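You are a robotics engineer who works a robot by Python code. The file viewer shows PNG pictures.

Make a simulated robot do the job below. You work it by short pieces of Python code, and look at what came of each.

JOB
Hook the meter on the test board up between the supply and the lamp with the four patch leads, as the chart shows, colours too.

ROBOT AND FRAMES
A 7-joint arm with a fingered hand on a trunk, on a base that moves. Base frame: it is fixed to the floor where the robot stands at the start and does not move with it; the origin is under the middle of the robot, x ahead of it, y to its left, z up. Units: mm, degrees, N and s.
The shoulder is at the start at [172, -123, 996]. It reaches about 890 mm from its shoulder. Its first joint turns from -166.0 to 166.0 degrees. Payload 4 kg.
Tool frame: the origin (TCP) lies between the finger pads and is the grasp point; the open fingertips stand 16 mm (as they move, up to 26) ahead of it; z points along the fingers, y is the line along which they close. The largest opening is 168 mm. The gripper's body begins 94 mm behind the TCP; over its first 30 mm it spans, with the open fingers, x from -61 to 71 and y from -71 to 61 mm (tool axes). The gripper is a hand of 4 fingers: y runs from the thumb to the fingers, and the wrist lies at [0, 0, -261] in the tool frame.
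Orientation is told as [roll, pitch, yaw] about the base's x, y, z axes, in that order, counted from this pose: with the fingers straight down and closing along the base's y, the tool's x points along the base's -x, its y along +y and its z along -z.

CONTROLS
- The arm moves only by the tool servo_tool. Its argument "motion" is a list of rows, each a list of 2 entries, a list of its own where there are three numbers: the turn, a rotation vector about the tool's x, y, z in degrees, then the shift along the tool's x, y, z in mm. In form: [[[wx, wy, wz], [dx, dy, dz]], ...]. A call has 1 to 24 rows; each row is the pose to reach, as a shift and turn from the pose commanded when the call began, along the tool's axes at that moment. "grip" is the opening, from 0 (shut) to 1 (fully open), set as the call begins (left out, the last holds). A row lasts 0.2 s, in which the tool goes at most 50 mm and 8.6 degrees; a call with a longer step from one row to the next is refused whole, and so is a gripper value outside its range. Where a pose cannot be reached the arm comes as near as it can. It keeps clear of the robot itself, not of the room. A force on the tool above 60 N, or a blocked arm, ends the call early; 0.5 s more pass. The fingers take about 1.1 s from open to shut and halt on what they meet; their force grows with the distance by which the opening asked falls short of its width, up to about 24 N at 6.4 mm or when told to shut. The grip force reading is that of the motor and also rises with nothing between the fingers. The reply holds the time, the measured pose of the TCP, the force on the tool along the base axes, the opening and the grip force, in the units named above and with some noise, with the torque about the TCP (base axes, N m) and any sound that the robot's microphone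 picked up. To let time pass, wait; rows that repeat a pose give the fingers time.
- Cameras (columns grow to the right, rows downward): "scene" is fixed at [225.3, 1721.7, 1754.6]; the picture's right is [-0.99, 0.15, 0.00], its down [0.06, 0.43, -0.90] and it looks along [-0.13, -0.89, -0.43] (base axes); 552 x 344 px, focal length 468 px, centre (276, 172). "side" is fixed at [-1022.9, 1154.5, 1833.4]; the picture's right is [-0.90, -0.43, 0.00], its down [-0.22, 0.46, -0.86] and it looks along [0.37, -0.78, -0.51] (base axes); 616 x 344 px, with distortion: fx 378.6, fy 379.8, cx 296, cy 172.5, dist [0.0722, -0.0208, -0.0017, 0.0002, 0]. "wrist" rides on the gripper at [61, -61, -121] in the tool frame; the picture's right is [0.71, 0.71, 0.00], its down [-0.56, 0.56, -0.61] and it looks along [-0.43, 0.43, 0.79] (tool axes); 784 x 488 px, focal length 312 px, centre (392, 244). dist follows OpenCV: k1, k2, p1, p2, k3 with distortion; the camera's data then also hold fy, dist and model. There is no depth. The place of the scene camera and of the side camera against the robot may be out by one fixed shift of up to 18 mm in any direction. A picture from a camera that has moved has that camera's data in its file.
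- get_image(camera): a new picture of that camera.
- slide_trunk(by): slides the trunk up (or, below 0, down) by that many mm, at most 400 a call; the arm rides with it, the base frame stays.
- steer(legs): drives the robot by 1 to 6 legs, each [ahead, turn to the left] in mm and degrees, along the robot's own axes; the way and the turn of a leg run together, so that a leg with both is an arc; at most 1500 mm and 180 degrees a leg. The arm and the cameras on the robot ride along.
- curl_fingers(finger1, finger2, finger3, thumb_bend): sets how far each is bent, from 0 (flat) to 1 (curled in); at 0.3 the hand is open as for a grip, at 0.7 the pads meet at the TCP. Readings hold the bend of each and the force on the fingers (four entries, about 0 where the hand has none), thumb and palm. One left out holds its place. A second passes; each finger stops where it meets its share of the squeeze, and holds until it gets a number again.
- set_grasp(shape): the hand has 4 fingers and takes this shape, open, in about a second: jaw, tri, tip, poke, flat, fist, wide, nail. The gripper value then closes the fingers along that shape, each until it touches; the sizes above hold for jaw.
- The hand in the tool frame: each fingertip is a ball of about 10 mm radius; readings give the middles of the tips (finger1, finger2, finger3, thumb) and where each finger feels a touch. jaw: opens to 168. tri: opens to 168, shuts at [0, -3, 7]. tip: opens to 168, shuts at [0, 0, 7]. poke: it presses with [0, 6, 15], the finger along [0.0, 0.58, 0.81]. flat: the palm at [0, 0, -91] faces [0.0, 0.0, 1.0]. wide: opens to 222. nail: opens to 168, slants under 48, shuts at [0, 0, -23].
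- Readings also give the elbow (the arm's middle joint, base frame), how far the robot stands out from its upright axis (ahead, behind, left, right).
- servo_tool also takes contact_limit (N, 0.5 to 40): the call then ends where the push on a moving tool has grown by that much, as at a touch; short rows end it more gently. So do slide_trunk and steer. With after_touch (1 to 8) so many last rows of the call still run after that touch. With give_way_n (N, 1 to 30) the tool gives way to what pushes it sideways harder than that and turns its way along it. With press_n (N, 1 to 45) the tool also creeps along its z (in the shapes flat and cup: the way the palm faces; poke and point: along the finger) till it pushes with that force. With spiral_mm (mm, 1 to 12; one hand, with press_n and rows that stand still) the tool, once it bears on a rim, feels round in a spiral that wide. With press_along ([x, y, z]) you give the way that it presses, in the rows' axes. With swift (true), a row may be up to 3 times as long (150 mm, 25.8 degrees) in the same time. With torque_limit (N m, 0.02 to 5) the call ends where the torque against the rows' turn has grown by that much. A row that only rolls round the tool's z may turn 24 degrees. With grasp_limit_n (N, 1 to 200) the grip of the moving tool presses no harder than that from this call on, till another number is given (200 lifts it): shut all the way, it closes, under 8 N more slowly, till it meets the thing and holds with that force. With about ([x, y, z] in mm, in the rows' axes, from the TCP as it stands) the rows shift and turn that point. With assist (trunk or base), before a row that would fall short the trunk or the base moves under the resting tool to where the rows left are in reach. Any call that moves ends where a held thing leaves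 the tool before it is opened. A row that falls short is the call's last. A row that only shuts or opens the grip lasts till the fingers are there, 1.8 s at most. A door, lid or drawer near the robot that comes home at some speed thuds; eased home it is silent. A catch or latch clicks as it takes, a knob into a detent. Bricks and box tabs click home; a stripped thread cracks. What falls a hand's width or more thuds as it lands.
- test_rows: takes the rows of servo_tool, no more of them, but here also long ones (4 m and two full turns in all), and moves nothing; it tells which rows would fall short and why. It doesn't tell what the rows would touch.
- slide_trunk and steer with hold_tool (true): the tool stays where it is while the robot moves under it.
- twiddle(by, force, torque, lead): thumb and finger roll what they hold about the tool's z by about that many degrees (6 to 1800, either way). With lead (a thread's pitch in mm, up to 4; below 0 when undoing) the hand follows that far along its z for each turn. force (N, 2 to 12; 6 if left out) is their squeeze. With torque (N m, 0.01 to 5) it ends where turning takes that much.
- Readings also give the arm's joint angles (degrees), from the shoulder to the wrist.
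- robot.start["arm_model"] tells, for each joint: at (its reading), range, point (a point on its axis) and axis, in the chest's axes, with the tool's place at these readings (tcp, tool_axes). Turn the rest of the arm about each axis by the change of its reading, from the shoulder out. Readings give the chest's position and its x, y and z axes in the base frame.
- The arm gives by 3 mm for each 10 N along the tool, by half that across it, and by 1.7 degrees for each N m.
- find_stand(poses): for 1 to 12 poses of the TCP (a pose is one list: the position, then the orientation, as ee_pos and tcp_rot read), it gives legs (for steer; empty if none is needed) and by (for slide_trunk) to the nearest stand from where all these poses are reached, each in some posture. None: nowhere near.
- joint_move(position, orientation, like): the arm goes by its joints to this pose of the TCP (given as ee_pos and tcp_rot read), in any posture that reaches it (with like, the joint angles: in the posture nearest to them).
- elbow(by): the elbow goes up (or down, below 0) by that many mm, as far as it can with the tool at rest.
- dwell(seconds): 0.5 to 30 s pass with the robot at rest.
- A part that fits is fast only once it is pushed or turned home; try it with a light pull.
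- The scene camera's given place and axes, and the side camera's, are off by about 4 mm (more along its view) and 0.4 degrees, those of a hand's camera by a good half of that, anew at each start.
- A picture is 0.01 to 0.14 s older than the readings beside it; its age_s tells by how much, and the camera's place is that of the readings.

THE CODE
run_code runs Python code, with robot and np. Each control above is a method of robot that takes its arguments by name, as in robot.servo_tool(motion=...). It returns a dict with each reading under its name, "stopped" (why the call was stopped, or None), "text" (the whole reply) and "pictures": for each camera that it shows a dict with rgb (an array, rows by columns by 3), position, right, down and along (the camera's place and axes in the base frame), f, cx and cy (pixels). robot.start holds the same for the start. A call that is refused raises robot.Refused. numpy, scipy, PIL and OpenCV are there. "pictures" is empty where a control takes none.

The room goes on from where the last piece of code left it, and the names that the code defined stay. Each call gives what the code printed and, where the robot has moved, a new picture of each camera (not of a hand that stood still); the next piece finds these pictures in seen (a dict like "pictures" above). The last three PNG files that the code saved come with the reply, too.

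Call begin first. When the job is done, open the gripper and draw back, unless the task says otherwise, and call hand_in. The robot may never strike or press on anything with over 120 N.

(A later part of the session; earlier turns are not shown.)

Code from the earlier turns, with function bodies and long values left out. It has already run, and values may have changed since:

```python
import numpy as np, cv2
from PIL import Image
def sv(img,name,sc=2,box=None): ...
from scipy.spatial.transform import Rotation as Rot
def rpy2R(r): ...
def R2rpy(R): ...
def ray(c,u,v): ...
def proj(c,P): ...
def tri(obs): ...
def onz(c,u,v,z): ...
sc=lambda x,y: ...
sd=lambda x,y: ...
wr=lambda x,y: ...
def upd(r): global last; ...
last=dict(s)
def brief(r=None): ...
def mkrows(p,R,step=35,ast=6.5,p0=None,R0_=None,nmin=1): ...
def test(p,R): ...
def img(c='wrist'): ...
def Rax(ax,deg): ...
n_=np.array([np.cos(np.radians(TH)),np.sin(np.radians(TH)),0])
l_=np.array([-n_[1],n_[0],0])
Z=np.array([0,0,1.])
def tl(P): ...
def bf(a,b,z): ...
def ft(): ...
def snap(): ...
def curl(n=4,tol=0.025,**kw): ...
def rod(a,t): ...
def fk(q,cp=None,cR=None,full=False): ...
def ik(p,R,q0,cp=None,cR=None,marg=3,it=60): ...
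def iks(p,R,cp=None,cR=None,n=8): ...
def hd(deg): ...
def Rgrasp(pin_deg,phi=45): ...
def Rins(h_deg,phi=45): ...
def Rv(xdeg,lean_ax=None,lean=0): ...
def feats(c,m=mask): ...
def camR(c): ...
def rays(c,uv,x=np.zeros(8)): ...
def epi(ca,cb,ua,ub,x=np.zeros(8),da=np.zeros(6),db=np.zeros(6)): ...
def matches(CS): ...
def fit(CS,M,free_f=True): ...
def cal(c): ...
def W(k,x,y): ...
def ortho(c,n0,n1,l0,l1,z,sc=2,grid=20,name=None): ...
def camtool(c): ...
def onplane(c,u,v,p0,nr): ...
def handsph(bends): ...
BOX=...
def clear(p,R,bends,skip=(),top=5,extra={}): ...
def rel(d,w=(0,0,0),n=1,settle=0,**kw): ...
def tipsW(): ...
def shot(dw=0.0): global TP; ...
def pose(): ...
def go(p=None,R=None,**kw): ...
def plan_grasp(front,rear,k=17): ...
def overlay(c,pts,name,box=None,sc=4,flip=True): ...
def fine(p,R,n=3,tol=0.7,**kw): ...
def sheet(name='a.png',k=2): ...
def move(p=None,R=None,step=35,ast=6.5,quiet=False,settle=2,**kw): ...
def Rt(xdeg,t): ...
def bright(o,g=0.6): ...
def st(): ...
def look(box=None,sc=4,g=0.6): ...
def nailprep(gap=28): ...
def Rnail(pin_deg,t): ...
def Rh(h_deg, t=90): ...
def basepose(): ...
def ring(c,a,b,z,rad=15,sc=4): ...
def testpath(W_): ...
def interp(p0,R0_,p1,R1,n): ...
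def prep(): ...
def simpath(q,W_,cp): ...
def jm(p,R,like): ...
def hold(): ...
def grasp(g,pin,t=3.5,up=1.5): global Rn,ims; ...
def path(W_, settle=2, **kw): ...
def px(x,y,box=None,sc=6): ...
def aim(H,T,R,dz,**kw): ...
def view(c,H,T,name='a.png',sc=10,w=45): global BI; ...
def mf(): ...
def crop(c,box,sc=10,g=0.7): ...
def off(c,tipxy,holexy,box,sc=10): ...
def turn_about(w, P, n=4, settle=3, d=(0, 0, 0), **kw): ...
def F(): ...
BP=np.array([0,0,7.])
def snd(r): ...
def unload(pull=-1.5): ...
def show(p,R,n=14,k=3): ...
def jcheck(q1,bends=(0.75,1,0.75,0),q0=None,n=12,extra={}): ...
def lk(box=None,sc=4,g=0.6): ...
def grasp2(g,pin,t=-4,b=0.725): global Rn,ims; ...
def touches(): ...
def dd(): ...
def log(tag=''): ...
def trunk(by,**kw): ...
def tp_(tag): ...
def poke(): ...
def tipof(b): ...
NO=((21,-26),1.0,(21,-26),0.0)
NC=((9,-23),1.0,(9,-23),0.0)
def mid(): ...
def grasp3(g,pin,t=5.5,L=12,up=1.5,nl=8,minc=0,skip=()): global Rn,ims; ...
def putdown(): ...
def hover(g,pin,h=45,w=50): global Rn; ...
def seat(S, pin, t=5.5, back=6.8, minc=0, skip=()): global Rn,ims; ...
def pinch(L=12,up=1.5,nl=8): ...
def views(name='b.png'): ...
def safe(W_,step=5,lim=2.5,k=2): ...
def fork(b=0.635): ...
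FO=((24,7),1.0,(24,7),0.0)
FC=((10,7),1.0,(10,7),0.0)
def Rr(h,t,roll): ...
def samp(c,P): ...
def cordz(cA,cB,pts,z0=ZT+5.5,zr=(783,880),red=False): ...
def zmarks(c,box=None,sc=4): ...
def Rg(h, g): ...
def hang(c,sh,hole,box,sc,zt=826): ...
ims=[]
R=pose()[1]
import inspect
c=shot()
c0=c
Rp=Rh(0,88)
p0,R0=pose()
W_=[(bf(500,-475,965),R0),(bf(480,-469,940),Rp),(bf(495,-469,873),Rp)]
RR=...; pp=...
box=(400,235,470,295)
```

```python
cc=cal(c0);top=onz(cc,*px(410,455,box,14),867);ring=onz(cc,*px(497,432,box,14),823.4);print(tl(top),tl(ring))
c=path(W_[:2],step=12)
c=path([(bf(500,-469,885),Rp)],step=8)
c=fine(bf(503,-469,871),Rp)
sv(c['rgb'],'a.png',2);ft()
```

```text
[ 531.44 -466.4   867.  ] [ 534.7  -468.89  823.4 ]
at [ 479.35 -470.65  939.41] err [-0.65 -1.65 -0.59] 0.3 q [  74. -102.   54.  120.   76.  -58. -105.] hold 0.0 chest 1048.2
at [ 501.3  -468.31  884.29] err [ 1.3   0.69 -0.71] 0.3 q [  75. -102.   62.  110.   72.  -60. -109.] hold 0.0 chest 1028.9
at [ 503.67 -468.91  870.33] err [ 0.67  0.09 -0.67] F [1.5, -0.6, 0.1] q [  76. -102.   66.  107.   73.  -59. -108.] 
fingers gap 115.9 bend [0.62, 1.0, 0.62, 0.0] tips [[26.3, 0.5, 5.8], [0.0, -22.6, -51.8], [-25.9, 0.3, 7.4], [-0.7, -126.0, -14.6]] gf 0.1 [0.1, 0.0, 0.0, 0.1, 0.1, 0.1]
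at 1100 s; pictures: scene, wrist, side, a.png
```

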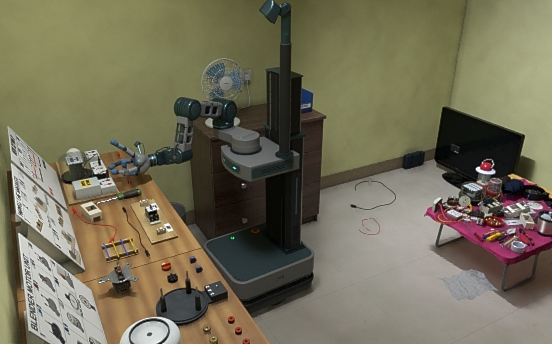

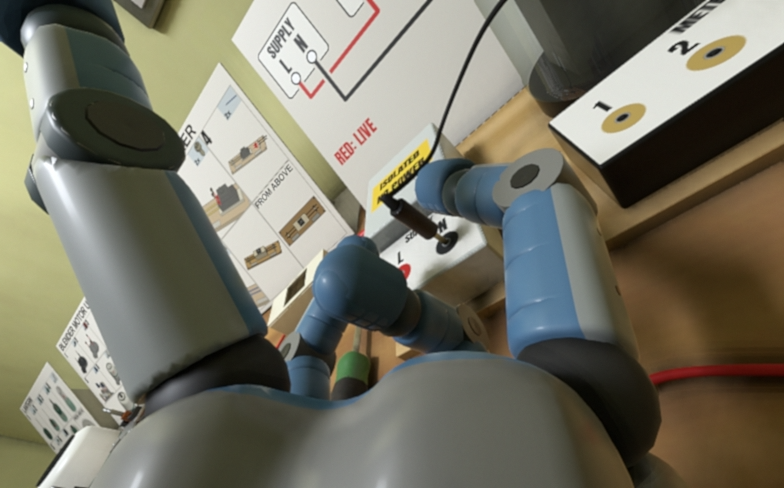

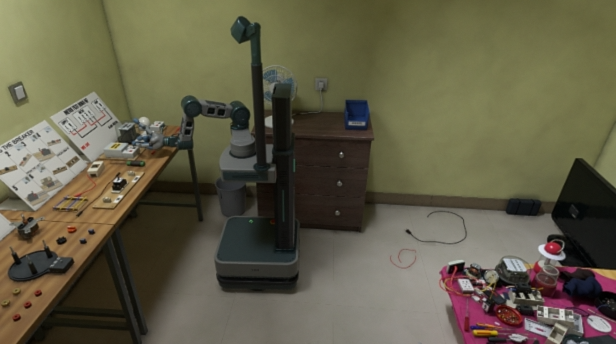

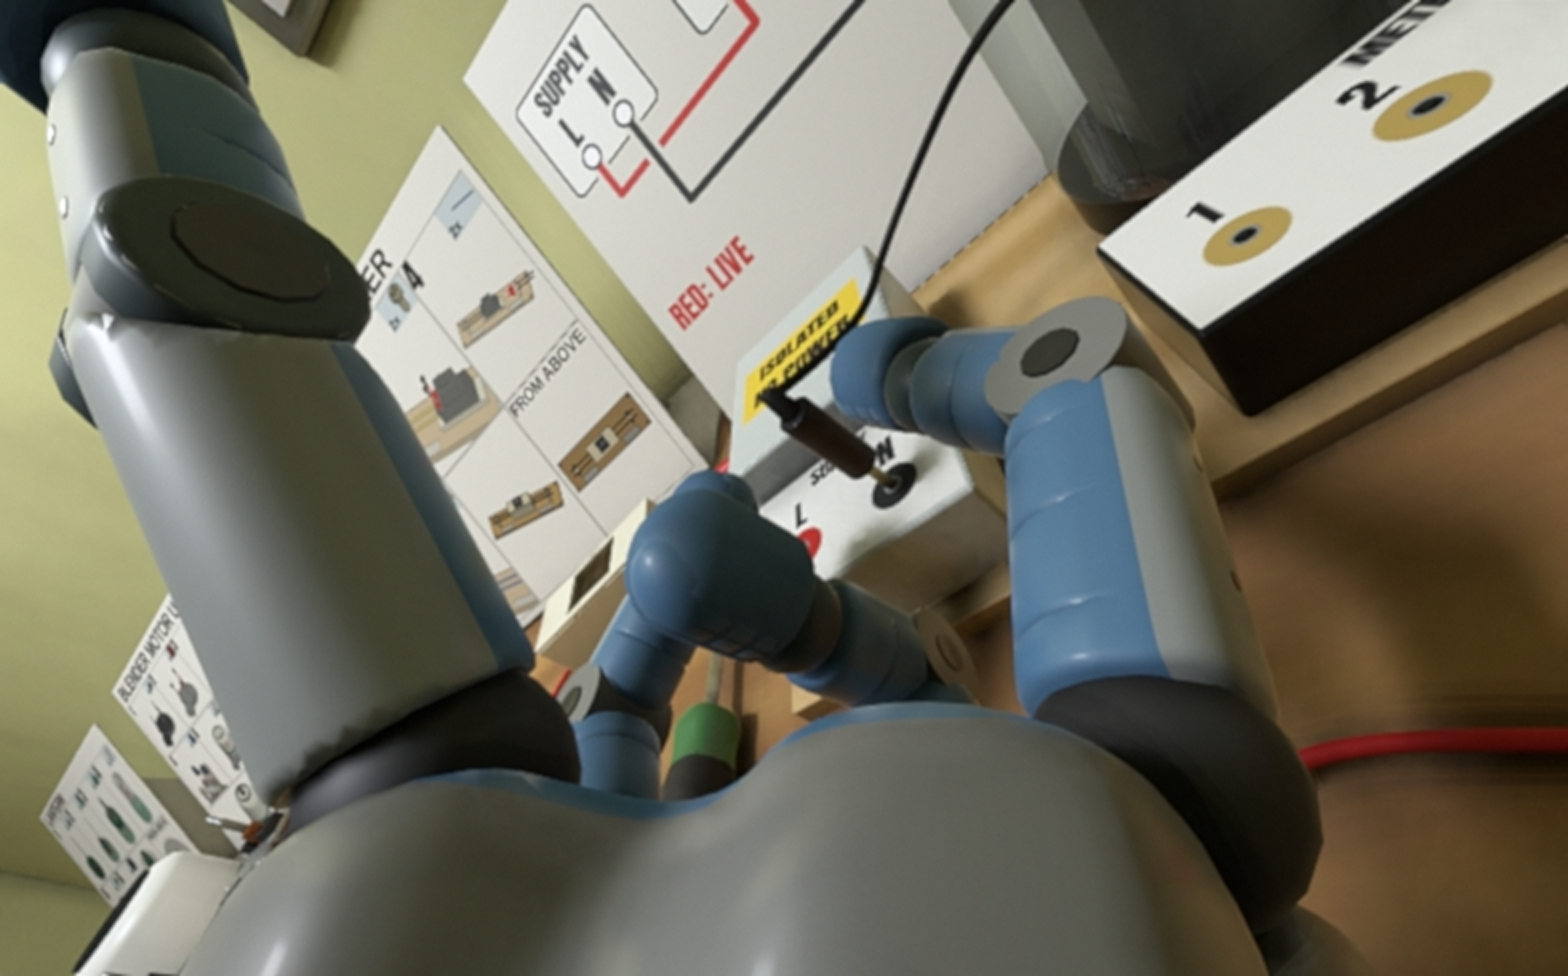

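```python
c1=c;box1=(365,180,475,265)
o=overlay(c,[bf(531.4,-466.4,865),bf(531.4,-466.4,875),bf(534.7,-468.9,823.4)],None,box1,10)
Image.fromarray(bright(o,0.55)).save('a.png')
```

```text
at 1100 s; pictures: a.png
```

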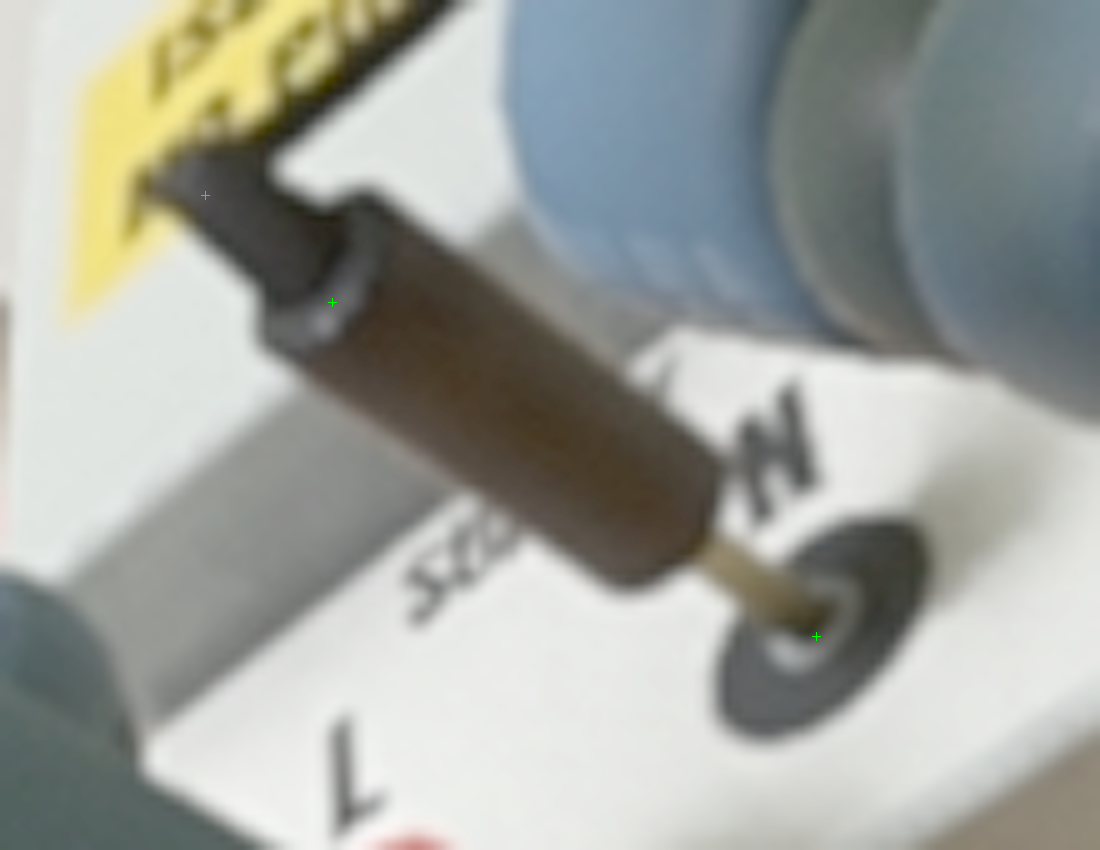

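```python
cc=cal(c1);print(tl(onz(cc,*px(818,626,box1,10),823.4)),tl(onplane(cc,*px(315,265,box1,10),bf(533,0,0),n_)))
fork(0.645)
c=path([(bf(520,-467,871.5)-Rp@BP,Rp)],step=5)
c=fine(bf(534,-467.2,871.3)-Rp@BP,Rp)
ims=[];c=lk()
upd(robot.curl_fingers(finger1=0.72,finger3=0.72));upd(robot.dwell(seconds=0.6));st();c=lk();sheet()
```

```text
[ 535.41 -469.21  823.4 ] [ 533.   -466.79  866.66]
fingers gap 118.4 bend [0.57, 1.0, 0.57, 0.0] tips [[37.1, 0.3, 6.9], [0.0, -22.6, -51.8], [-35.8, 0.4, 6.2], [-0.7, -126.0, -14.6]] gf 0.0 [0.0, 0.0, 0.0, 0.1, 0.0, 0.0]
fingers gap 115.3 bend [0.64, 1.0, 0.64, 0.0] tips [[22.4, 0.3, 6.9], [0.0, -22.6, -51.8], [-22.3, 0.6, 6.1], [-0.7, -126.0, -14.6]] gf 0.0 [0.0, 0.0, 0.0, 0.1, 0.1, 0.0]
at [ 511.75 -465.74  865.29] err [-1.25  1.26 -6.45] 92.8 q [  66.  -62.   32.  106.  -17.   -1. -105.] hold 0.0 chest 1029.2
at [ 527.   -466.54  872.45] err [-0.01  0.66  0.91] F [0.3, -0.4, 0.3] q [  69.  -94.   64.  107.   68.  -61. -114.] 
  tips [[22.4, 0.3, 6.9], [0.0, -22.6, -51.8], [-22.3, 0.6, 6.1], [-0.7, -126.0, -14.6]] ff [0.0, 0.0, 0.0, 0.1, 0.0] gf 0.2 F [0.3, -0.4, 0.3] [0.1, 0.29, 0.13] 
  touch 
  tips [[10.6, 0.0, 6.7], [0.0, -22.6, -51.8], [-10.8, 0.8, 7.3], [-0.7, -126.0, -14.6]] ff [6.5, 0.1, 6.6, 0.0, 0.0] gf 6.3 F [0.7, -0.2, 1.3] [-0.16, -0.28, 1.56] 
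  touch [[6.4, 4.7, 8.0], -, [-4.8, 3.7, 6.7], -]
  tips [[10.6, 0.0, 6.7], [0.0, -22.6, -51.8], [-10.8, 0.8, 7.3], [-0.7, -126.0, -14.6]] ff [6.5, 0.1, 6.6, 0.0, 0.0] gf 6.3 F [0.7, -0.2, 1.3] [-0.16, -0.28, 1.56] 
  touch [[6.4, 4.7, 8.0], -, [-4.8, 3.7, 6.7], -]
at 1114 s; pictures: scene, wrist, side, a.png
```

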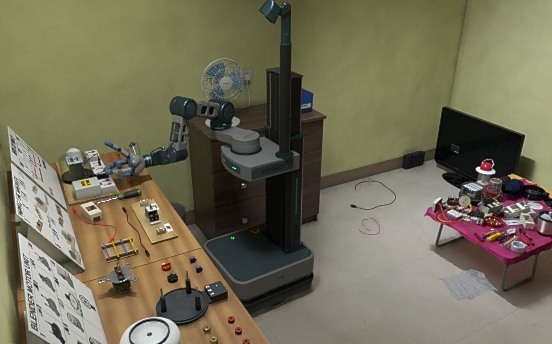

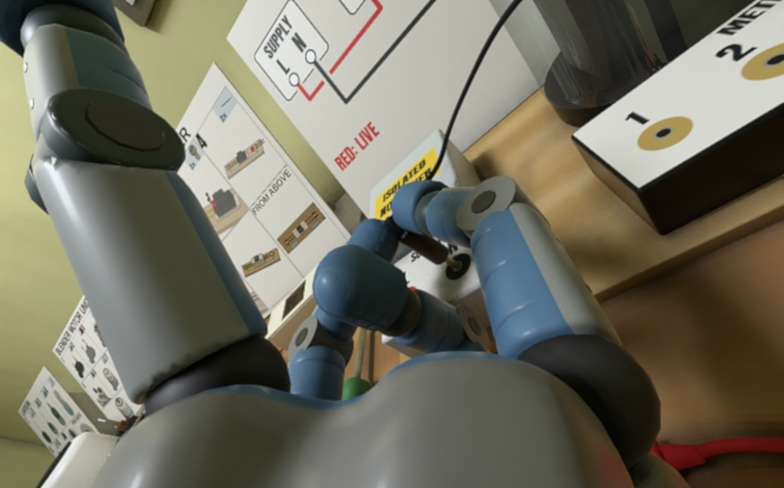

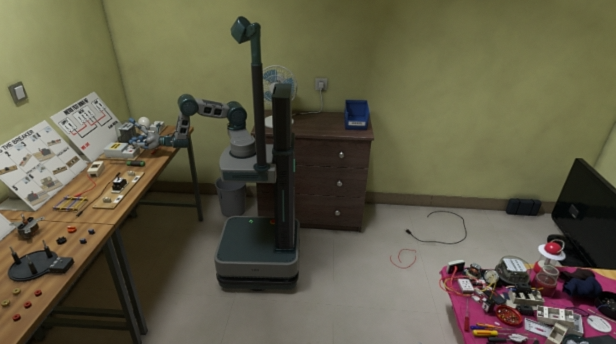

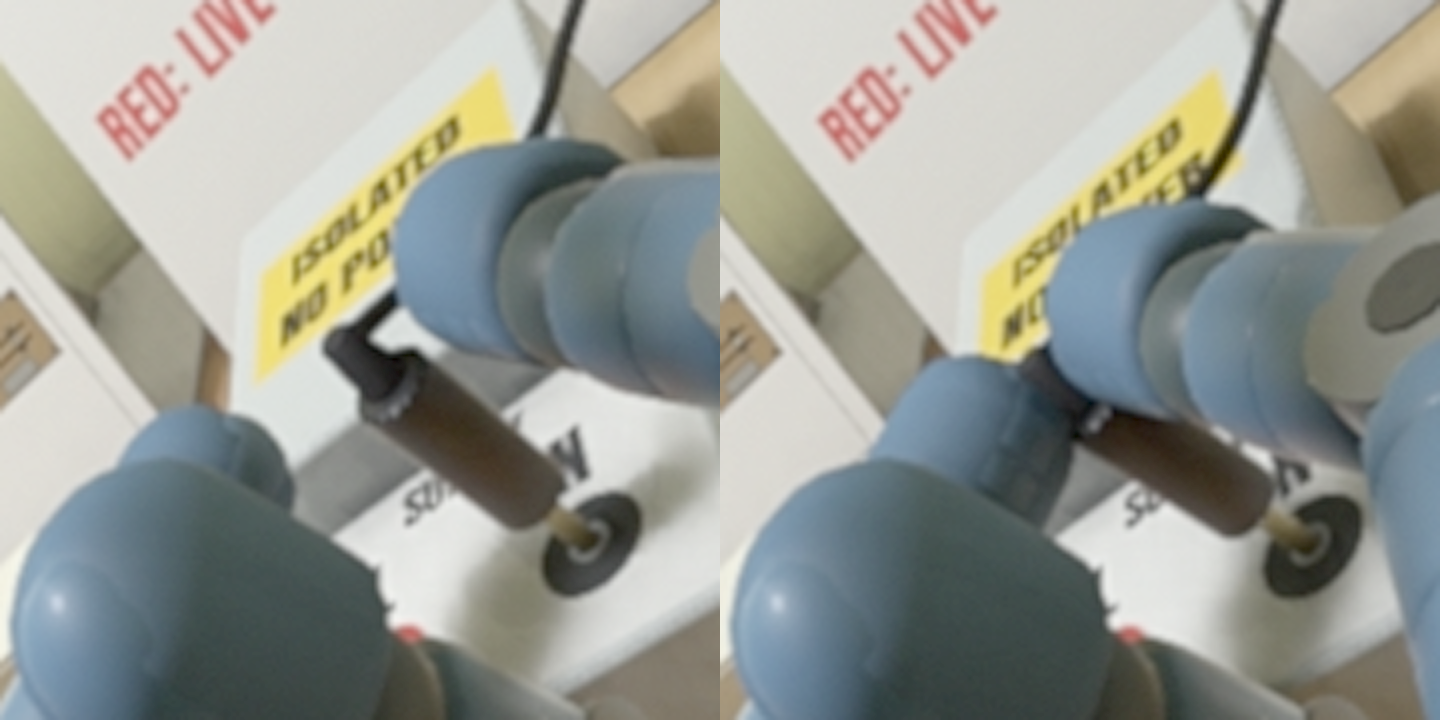

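```python
print(last['tcp_rot'],last['ee_pos'])
c=shot()
print(np.degrees(Rot.from_matrix(rpy2R(last['tcp_rot'])@c['tR'].T).magnitude()))
for q in ([66,-62,32,106,-17,-1,-105],[76,-102,66,107,73,-59,-108],[69,-94,64,107,68,-61,-114]):
    p,R=fk(np.array(q,float));print(tl(p).round(1),np.degrees(Rot.from_matrix(R@Rp.T).as_rotvec()).round(1),[tl(R[:,i]).round(2) for i in range(3)],clear(p,R,FO,top=4))
views()
```

```text
[-88.0, 0.1, 111.0] [659.3, -245.6, 872.5]
92.60164175787419
[ 511.3 -465.   864.3] [ 55.   72.6 -19.6] [array([-0.66, -0.23, -0.71]), array([-0.35,  0.93,  0.03]), array([ 0.66,  0.27, -0.7 ])] [(14.6, 'supT', 'f1tip'), (15.4, 'meter', 'f4tip'), (35.7, 'metT', 'f4tip'), (40.4, 'sup', 'f3tip')]
[ 500.6 -475.1  864.4] [-0.   0.6 -1.1] [array([-0.02, -1.  , -0.  ]), array([-0.04,  0.  , -1.  ]), array([ 1.  , -0.02, -0.04])] [(27.6, 'table', 'palm'), (28.7, 'table', 'palm'), (30.4, 'table', 'f2prox'), (31.5, 'supT', 'f3tip')]
[ 525.6 -460.7  870.2] [-0.6  0.2  0.8] [array([ 0.01, -1.  ,  0.01]), array([-0.04, -0.01, -1.  ]), array([ 1.  ,  0.01, -0.04])] [(21.3, 'supT', 'f2dist1.0'), (33.1, 'table', 'palm'), (34.1, 'table', 'palm'), (35.9, 'sup', 'f1tip')]
at 1114 s; pictures: b.png
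```

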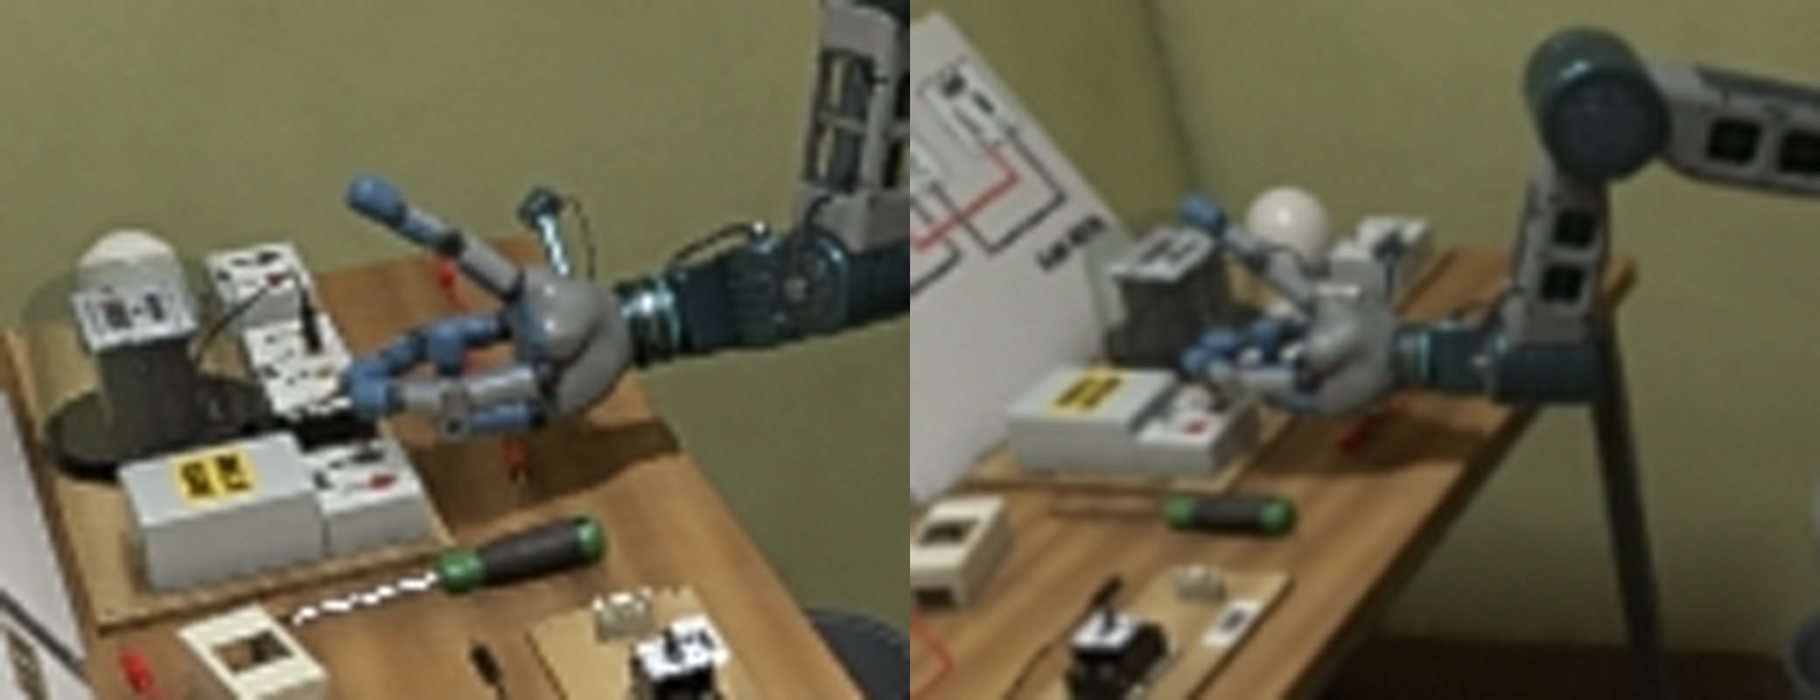

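```python
R0=np.diag([-1.,1,-1])
def rpy2R(r): return Rot.from_euler('xyz',r,degrees=True).as_matrix()@np.diag([-1.,1,-1])
def R2rpy(R): return Rot.from_matrix(np.array(R)@np.diag([-1.,1,-1])).as_euler('xyz',degrees=True)
e=np.degrees(Rot.from_matrix(rpy2R(last['tcp_rot'])@c['tR'].T).magnitude());print(e);assert e<1
c=shot()
print(tl(c['tp']+c['tR']@BP))
d=bf(535.8,-469,0)-(c['tp']+c['tR']@BP);d[2]=0
rel(d,n=3,settle=3);c=shot();print(tl(c['tp']+c['tR']@BP).round(1),F());st()
ims=[];lk()
def push(nmax=10,dz=2.5,stopF=19):
    for i in range(nmax):
        f=F();lat=0.35*(f[0]*n_+f[1]*l_) if np.hypot(f[0],f[1])>1.2 else 0*Z
        r=rel(-dz*Z+lat,n=3,settle=3);c=shot()
        print(tl(c['tp']+c['tR']@BP).round(1),F(),snd(r),round(hold(),1),[None if t is None else t for t in touches()[0:3:2]])
        if F()[2]>stopF or r['stopped'] or hold()<0.5:break
    return c
c=push(4);lk();sheet()
```

```text
0.09983100095125631
[ 533.93 -466.64  872.78]
[ 535.4 -469.5  872.2] [-0.3  0.1  3.1]
  tips [[9.9, -0.1, 5.9], [0.0, -22.6, -51.8], [-10.6, -0.6, 6.3], [-0.7, -126.0, -14.6]] ff [6.4, 0.0, 6.8, 0.0, 0.0] gf 6.5 F [-0.2, 0.1, 2.5] [-0.31, 0.02, 3.06] 
  touch [[4.4, 2.3, 7.1], -, [-4.3, 2.8, 6.7], -]
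  tips [[9.9, -0.1, 5.9], [0.0, -22.6, -51.8], [-10.6, -0.6, 6.3], [-0.7, -126.0, -14.6]] ff [6.4, 0.0, 6.8, 0.0, 0.0] gf 6.5 F [-0.2, 0.1, 2.5] [-0.31, 0.02, 3.06] 
  touch [[4.4, 2.3, 7.1], -, [-4.3, 2.8, 6.7], -]
[ 534.8 -469.   870.1] [-0.2  0.   3.1] [] 6.5 [[3.8, 3.1, 8.1], [-3.8, 3.1, 6.6]]
[ 536.4 -468.5  866.5] [0.2 0.2 2.8] [] 6.5 [[3.5, 4.1, 7.0], [-3.9, 3.1, 6.8]]
[ 534.8 -468.6  864.9] [ 0.  -0.5  5.1] [] 6.9 [[5.7, 3.9, 7.5], [-4.4, 3.1, 7.5]]
[ 534.9 -469.6  863.2] [-0.1 -0.2  8.4] [] 7.6 [[4.1, 4.0, 7.2], [-4.6, 2.8, 6.9]]
  tips [[9.9, -0.1, 5.9], [0.0, -22.6, -51.8], [-10.6, -0.6, 6.3], [-0.7, -126.0, -14.6]] ff [8.1, 0.1, 7.6, 0.1, 0.0] gf 7.8 F [0.3, 0.4, 7.3] [0.03, -0.25, 8.42] 
  touch [[4.1, 4.0, 7.2], -, [-4.6, 2.8, 6.9], -]
at 1121 s; pictures: scene, wrist, side, a.png
```

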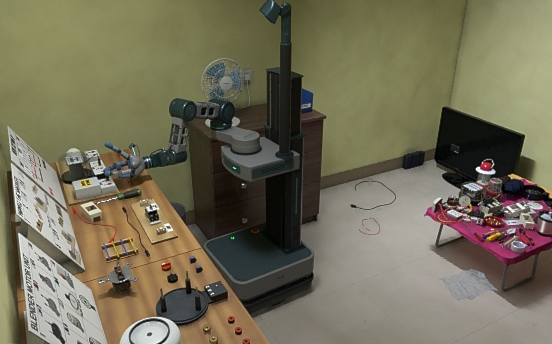

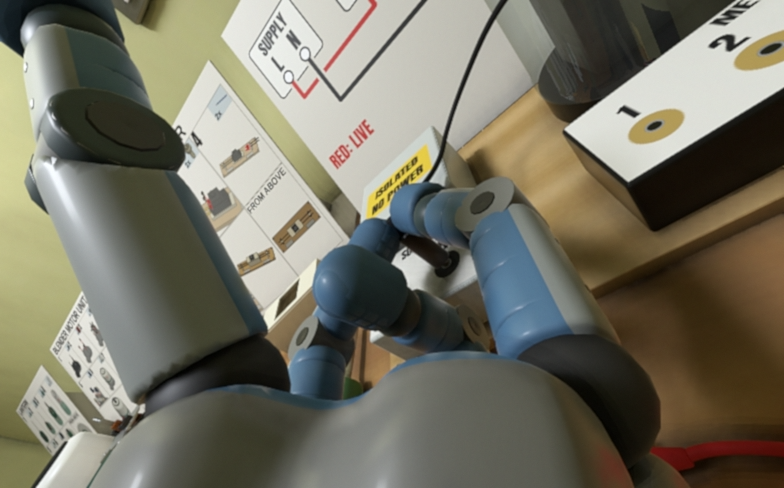

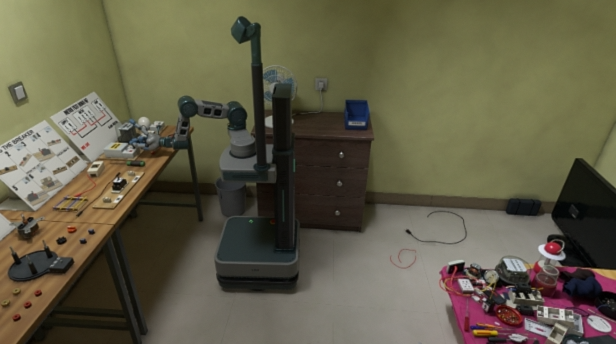

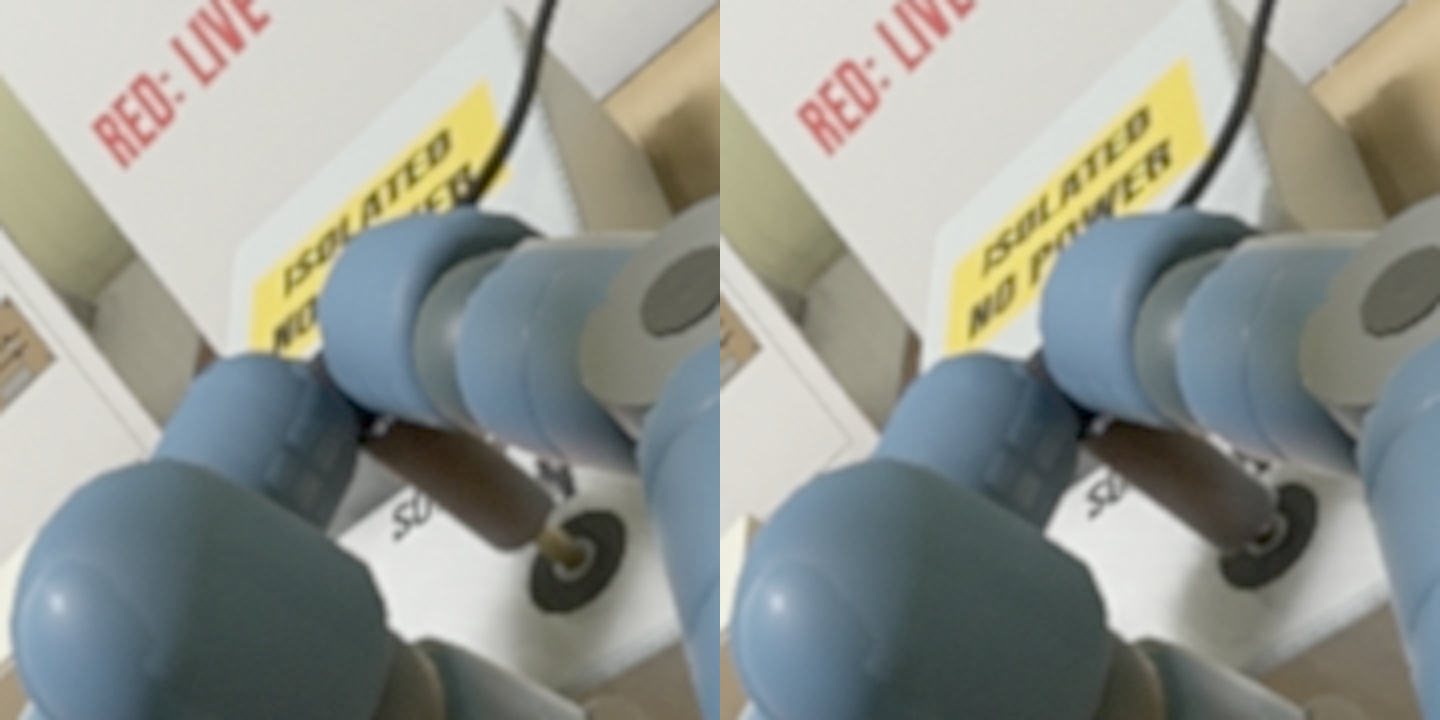

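```python
ims=[];c=push(6);lk();sheet()
```

```text
[ 536.8 -468.5  862.9] [ 0.1 -0.4 10.8] [] 9.1 [[4.9, 4.9, 7.6], [-5.5, 2.6, 7.3]]
[ 534.2 -468.1  860.6] [ 0.2 -0.1  9. ] [] 8.8 [[4.9, 3.4, 7.6], [-5.0, 3.4, 6.8]]
[ 534.6 -469.5  857.6] [ 0.9  0.3 10. ] ['heard: snap'] 8.5 [[5.1, 4.1, 6.2], [-5.0, 3.7, 6.6]]
[ 534.8 -468.4  857.1] [ 0.  -0.6 15.5] [] 10.7 [[5.2, 3.6, 6.8], [-5.1, 4.2, 7.1]]
[ 535.6 -470.3  858.4] [ 0.1 -1.  19.5] [] 11.8 [[6.1, 3.8, 6.8], [-4.7, 4.2, 5.9]]
  tips [[10.4, 0.1, 5.7], [0.0, -22.6, -51.8], [-10.6, -0.6, 6.3], [-0.7, -126.0, -14.6]] ff [12.9, 0.0, 11.8, 0.0, 0.0] gf 12.7 F [0.3, -1.1, 19.7] [0.48, -0.94, 19.46] 
  touch [[6.1, 3.8, 6.8], -, [-4.7, 4.2, 5.9], -]
at 1127 s; pictures: scene, wrist, side, a.png
```

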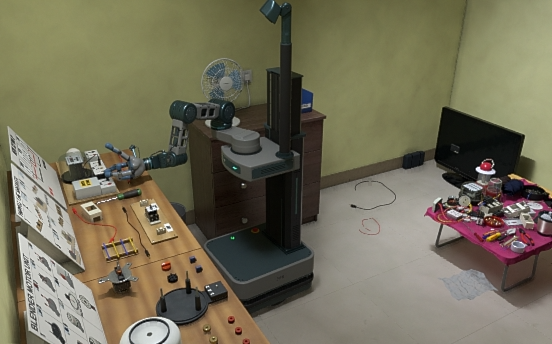

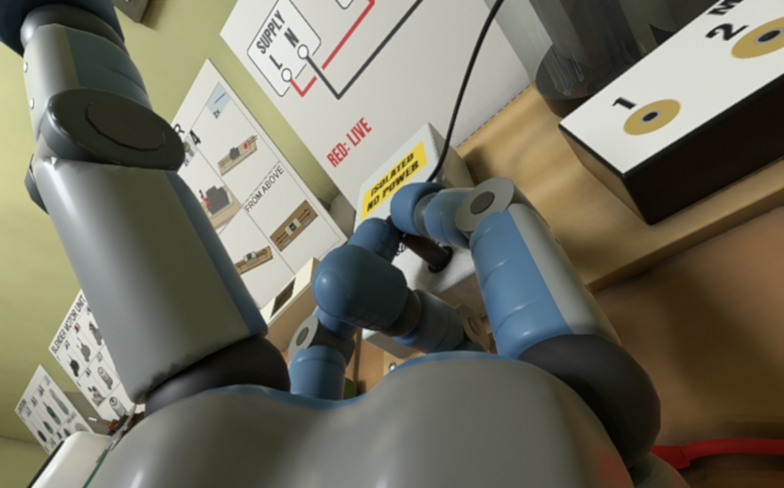

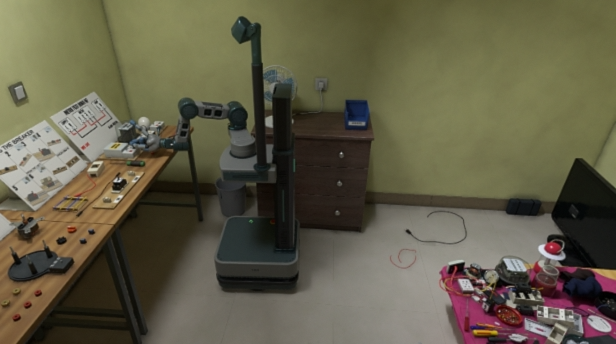

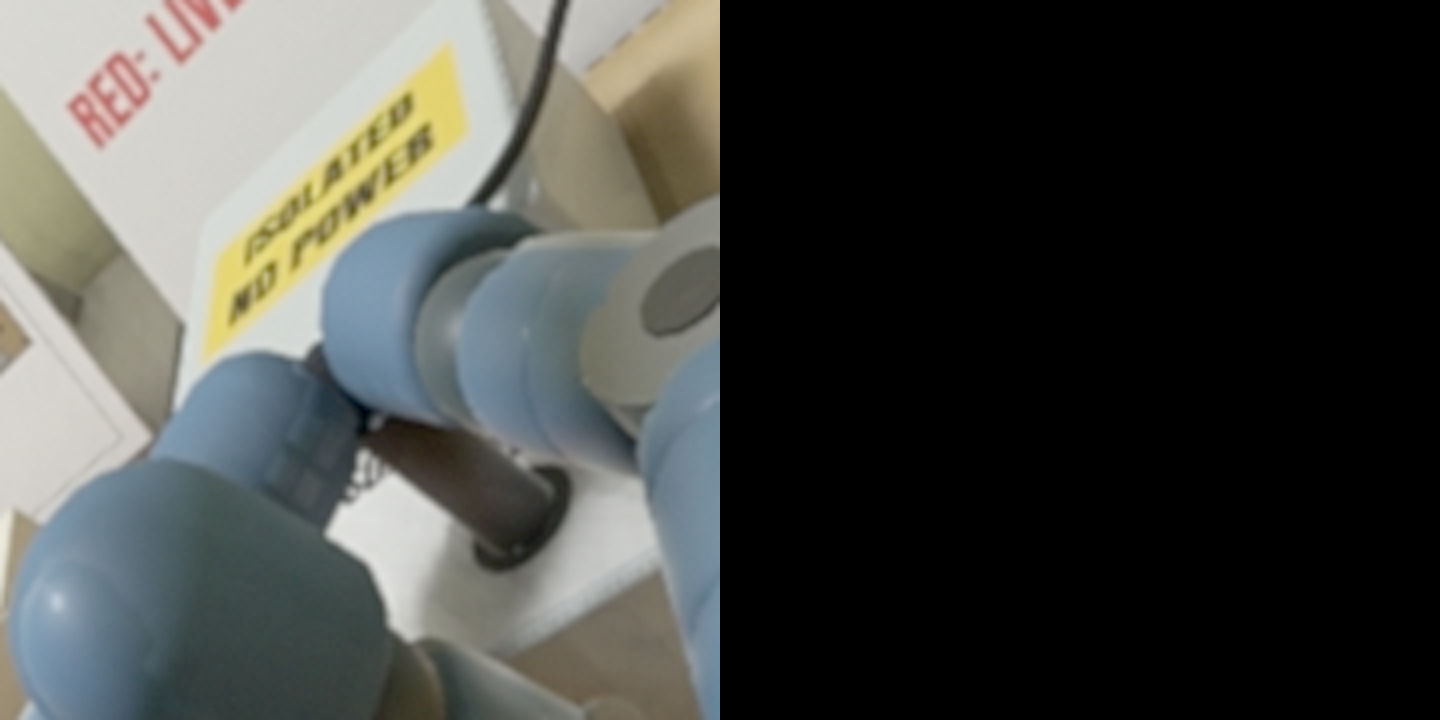

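```python
unload()
upd(robot.curl_fingers(finger1=0.645,finger3=0.645));st()
shot();rel(-40*n_,n=6,settle=2);c=shot();ims=[];lk()
rel(-15*n_+70*Z,n=5,settle=2);c=shot();sheet();sv(c['rgb'],'b.png',2)
```

```text
up [ 527.3 -468.1  858.7] [ 2.9 -0.6 11.6] [] 9.5
  up [ 527.1 -468.   858.9] [2.5 0.1 4.7] [] 7.4
  up [ 527.2 -468.6  859. ] [0.9 0.4 1.2] [] 7.1
  up [ 527.3 -468.7  859.3] [ 0.4 -0.3  0.2] [] 6.6
  up [ 528.4 -470.1  860.2] [-0.1 -0.1  0. ] [] 6.3
  up [ 528.6 -470.2  860.7] [-0.2  0.1 -0.1] [] 6.0
  up [ 528.4 -469.8  862.4] [-0.1 -0.2 -2.3] [] 5.8
  tips [[22.0, -1.0, 7.6], [0.0, -22.6, -51.8], [-22.6, 0.2, 7.5], [-0.7, -126.0, -14.6]] ff [0.1, 0.1, 0.1, 0.1, 0.0] gf 0.0 F [-0.1, -0.3, -1.0] [-0.45, -0.11, -0.32] 
  touch 
  tips [[22.0, -1.0, 7.6], [0.0, -22.6, -51.8], [-22.6, 0.2, 7.5], [-0.7, -126.0, -14.6]] ff [0.0, 0.0, 0.1, 0.0, 0.1] gf 0.0 F [0.0, 0.1, 0.1] [0.03, 0.3, 0.42] 
  touch
at 1141 s; pictures: scene, wrist, side, a.png, b.png
```

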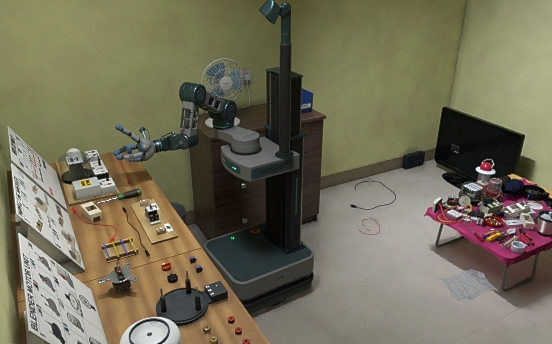

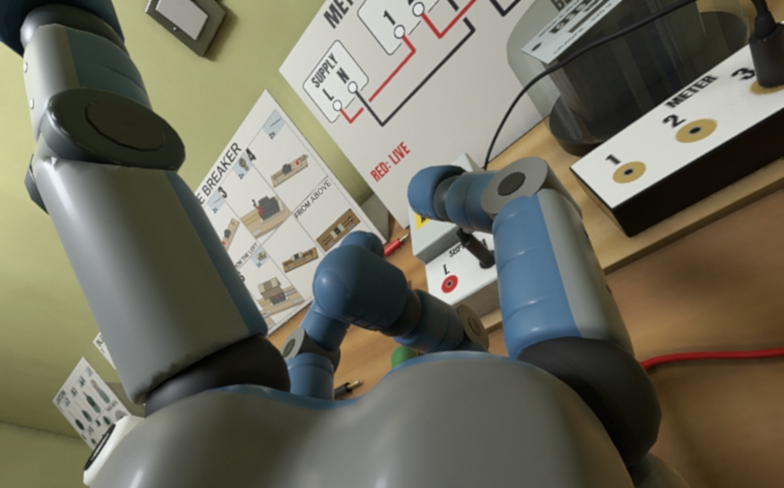

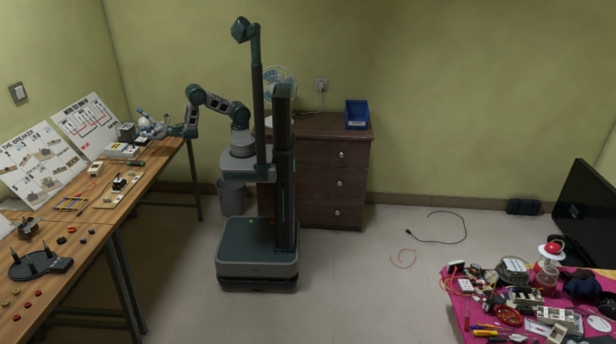

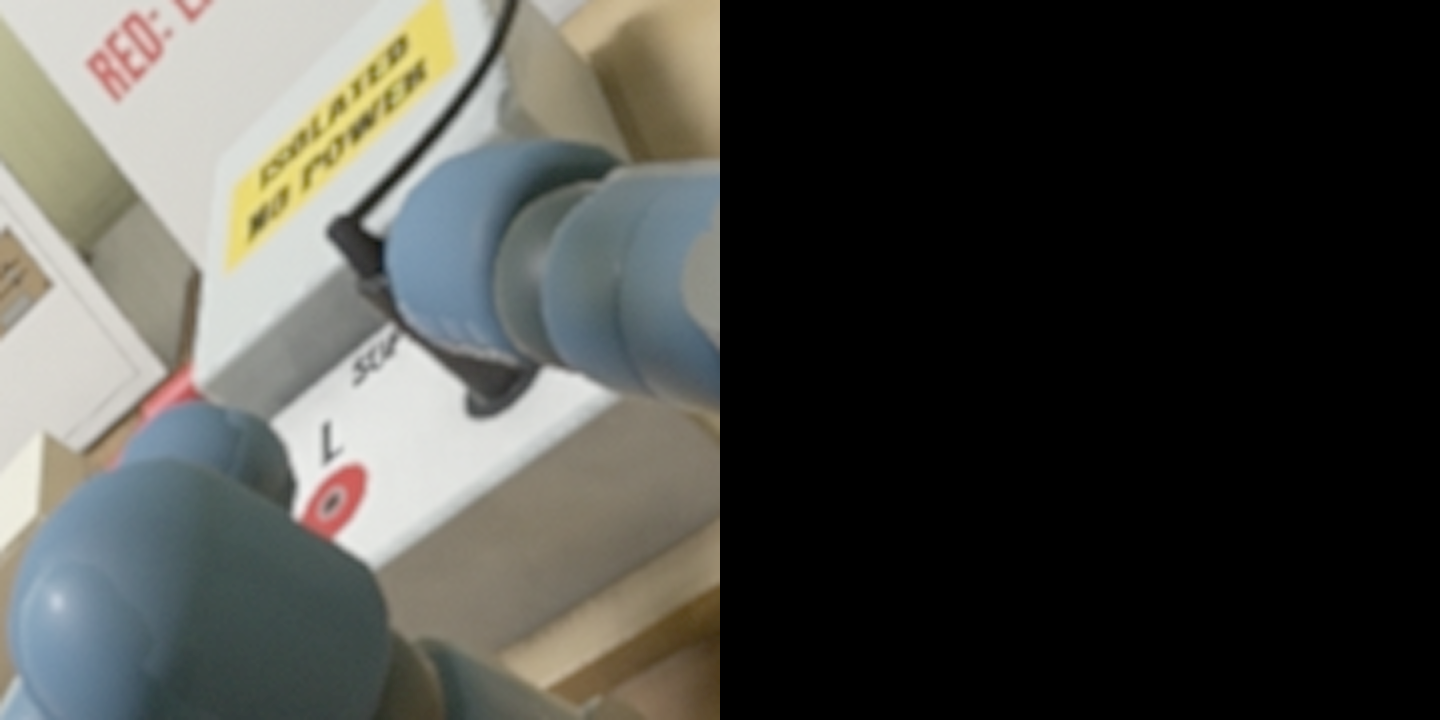

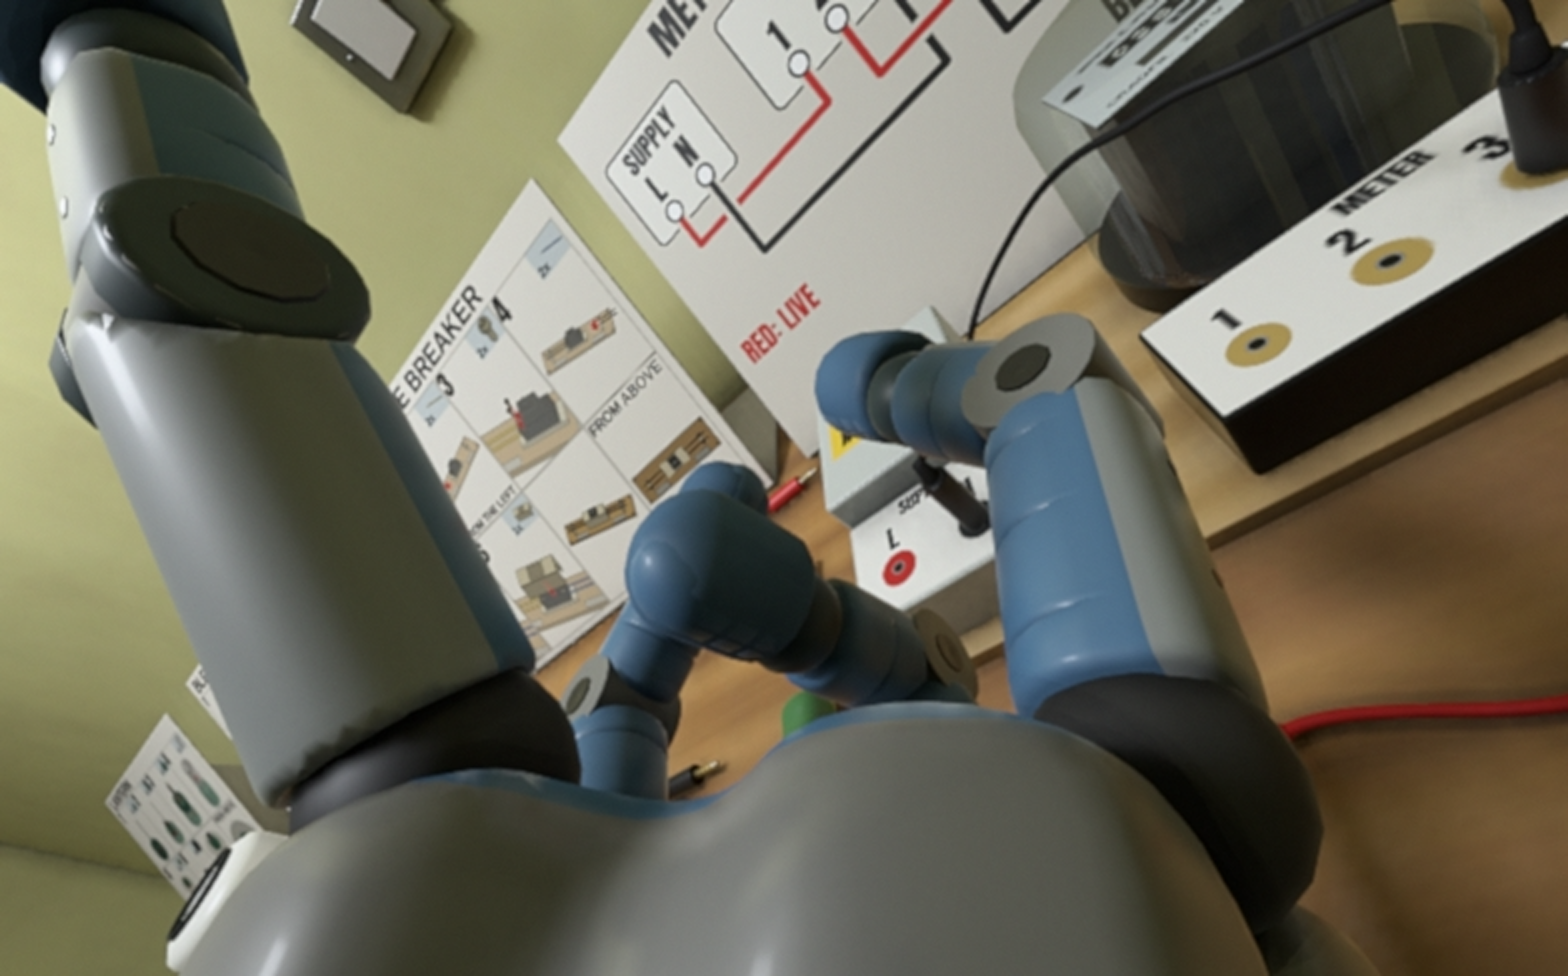

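```python
BOX['pSN']=(529,543,-476,-462,823,868);BOX['pM3']=(528,560,-661,-647,823,905)
Rn=Rnail(85,5.5)
pa,Ra=pose()
W_=[(bf(440,-500,960),Rh(-30,60)),(bf(430,-540,940),Rh(-70,25)),(bf(430,-560,900),Rn)]
def wcheck(W_,b,n=8):
    pp,RR=pose()
    for p1,R1 in W_:
        print(min(clear(p,R,b,top=1)[0] for p,R in interp(pp,RR,p1,R1,n)));pp,RR=p1,R1
    print(testpath(W_))
wcheck(W_,FO)
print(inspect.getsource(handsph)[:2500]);print(NO,NC)
```

```text
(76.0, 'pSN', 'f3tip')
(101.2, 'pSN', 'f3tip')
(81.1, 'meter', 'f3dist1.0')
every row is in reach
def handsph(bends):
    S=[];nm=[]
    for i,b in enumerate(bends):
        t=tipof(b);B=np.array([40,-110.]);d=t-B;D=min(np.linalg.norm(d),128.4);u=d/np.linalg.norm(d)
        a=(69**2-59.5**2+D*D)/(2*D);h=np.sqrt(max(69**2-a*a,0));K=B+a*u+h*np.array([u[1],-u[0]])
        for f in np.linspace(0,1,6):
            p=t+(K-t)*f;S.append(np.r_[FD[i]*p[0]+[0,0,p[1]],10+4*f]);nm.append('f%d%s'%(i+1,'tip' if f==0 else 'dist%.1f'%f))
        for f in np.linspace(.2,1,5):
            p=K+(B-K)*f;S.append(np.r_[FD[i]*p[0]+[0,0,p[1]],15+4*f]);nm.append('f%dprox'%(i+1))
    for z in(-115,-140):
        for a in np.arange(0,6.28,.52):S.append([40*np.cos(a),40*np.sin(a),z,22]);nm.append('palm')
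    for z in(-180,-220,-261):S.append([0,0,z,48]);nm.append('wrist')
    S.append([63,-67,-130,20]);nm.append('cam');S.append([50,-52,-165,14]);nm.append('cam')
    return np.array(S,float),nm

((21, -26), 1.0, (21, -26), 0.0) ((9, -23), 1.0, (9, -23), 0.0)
at 1141 s; pictures: scene, wrist, side
```

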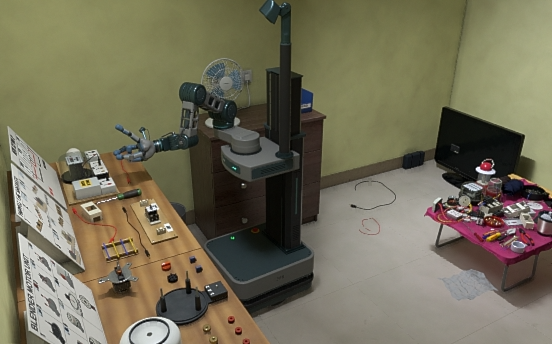

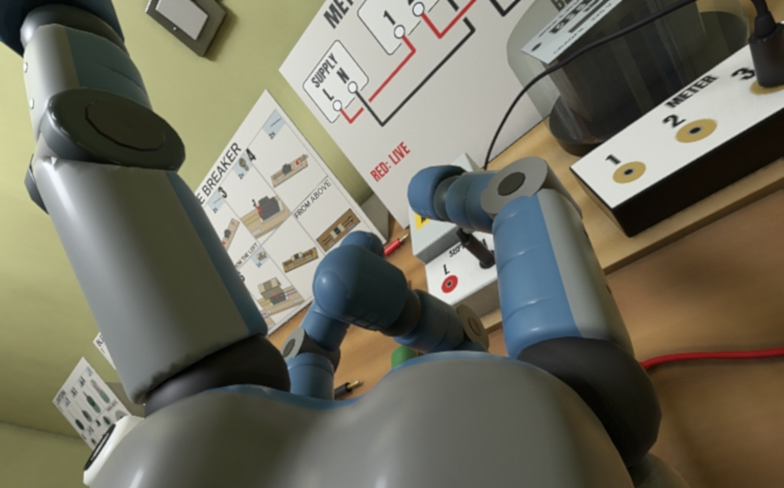

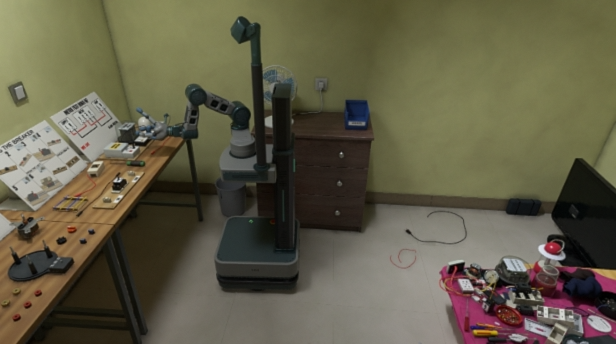

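```python
shot();c=path(W_,step=15)
prep()
c=hover((440,-550),85,h=70,w=80);sv(c['rgb'],'b.png',2)
```

```text
at [ 428.58 -559.25  901.82] err [-1.42  0.75  1.82] 0.3 q [ 58. -59.  35.  76.  16.  70. -97.] hold 0.0 chest 1030.5
fingers gap 111.6 bend [0.73, 1.0, 0.73, 0.04] tips [[20.5, -0.5, -25.2], [-0.2, -22.3, -52.3], [-20.7, -0.3, -26.4], [0.0, -124.4, -14.2]] gf 0.1 [0.0, 0.0, 0.1, 0.1, 0.1, 0.0]
at [ 438.35 -559.37  834.3 ] err [ 1.35  1.94 -0.84] 0.5 F [0.0, -0.1, 0.2] q [ 58. -58.  42.  77.  11.  61. -92.]
at 1159 s; pictures: scene, wrist, side, a.png, b.png
```

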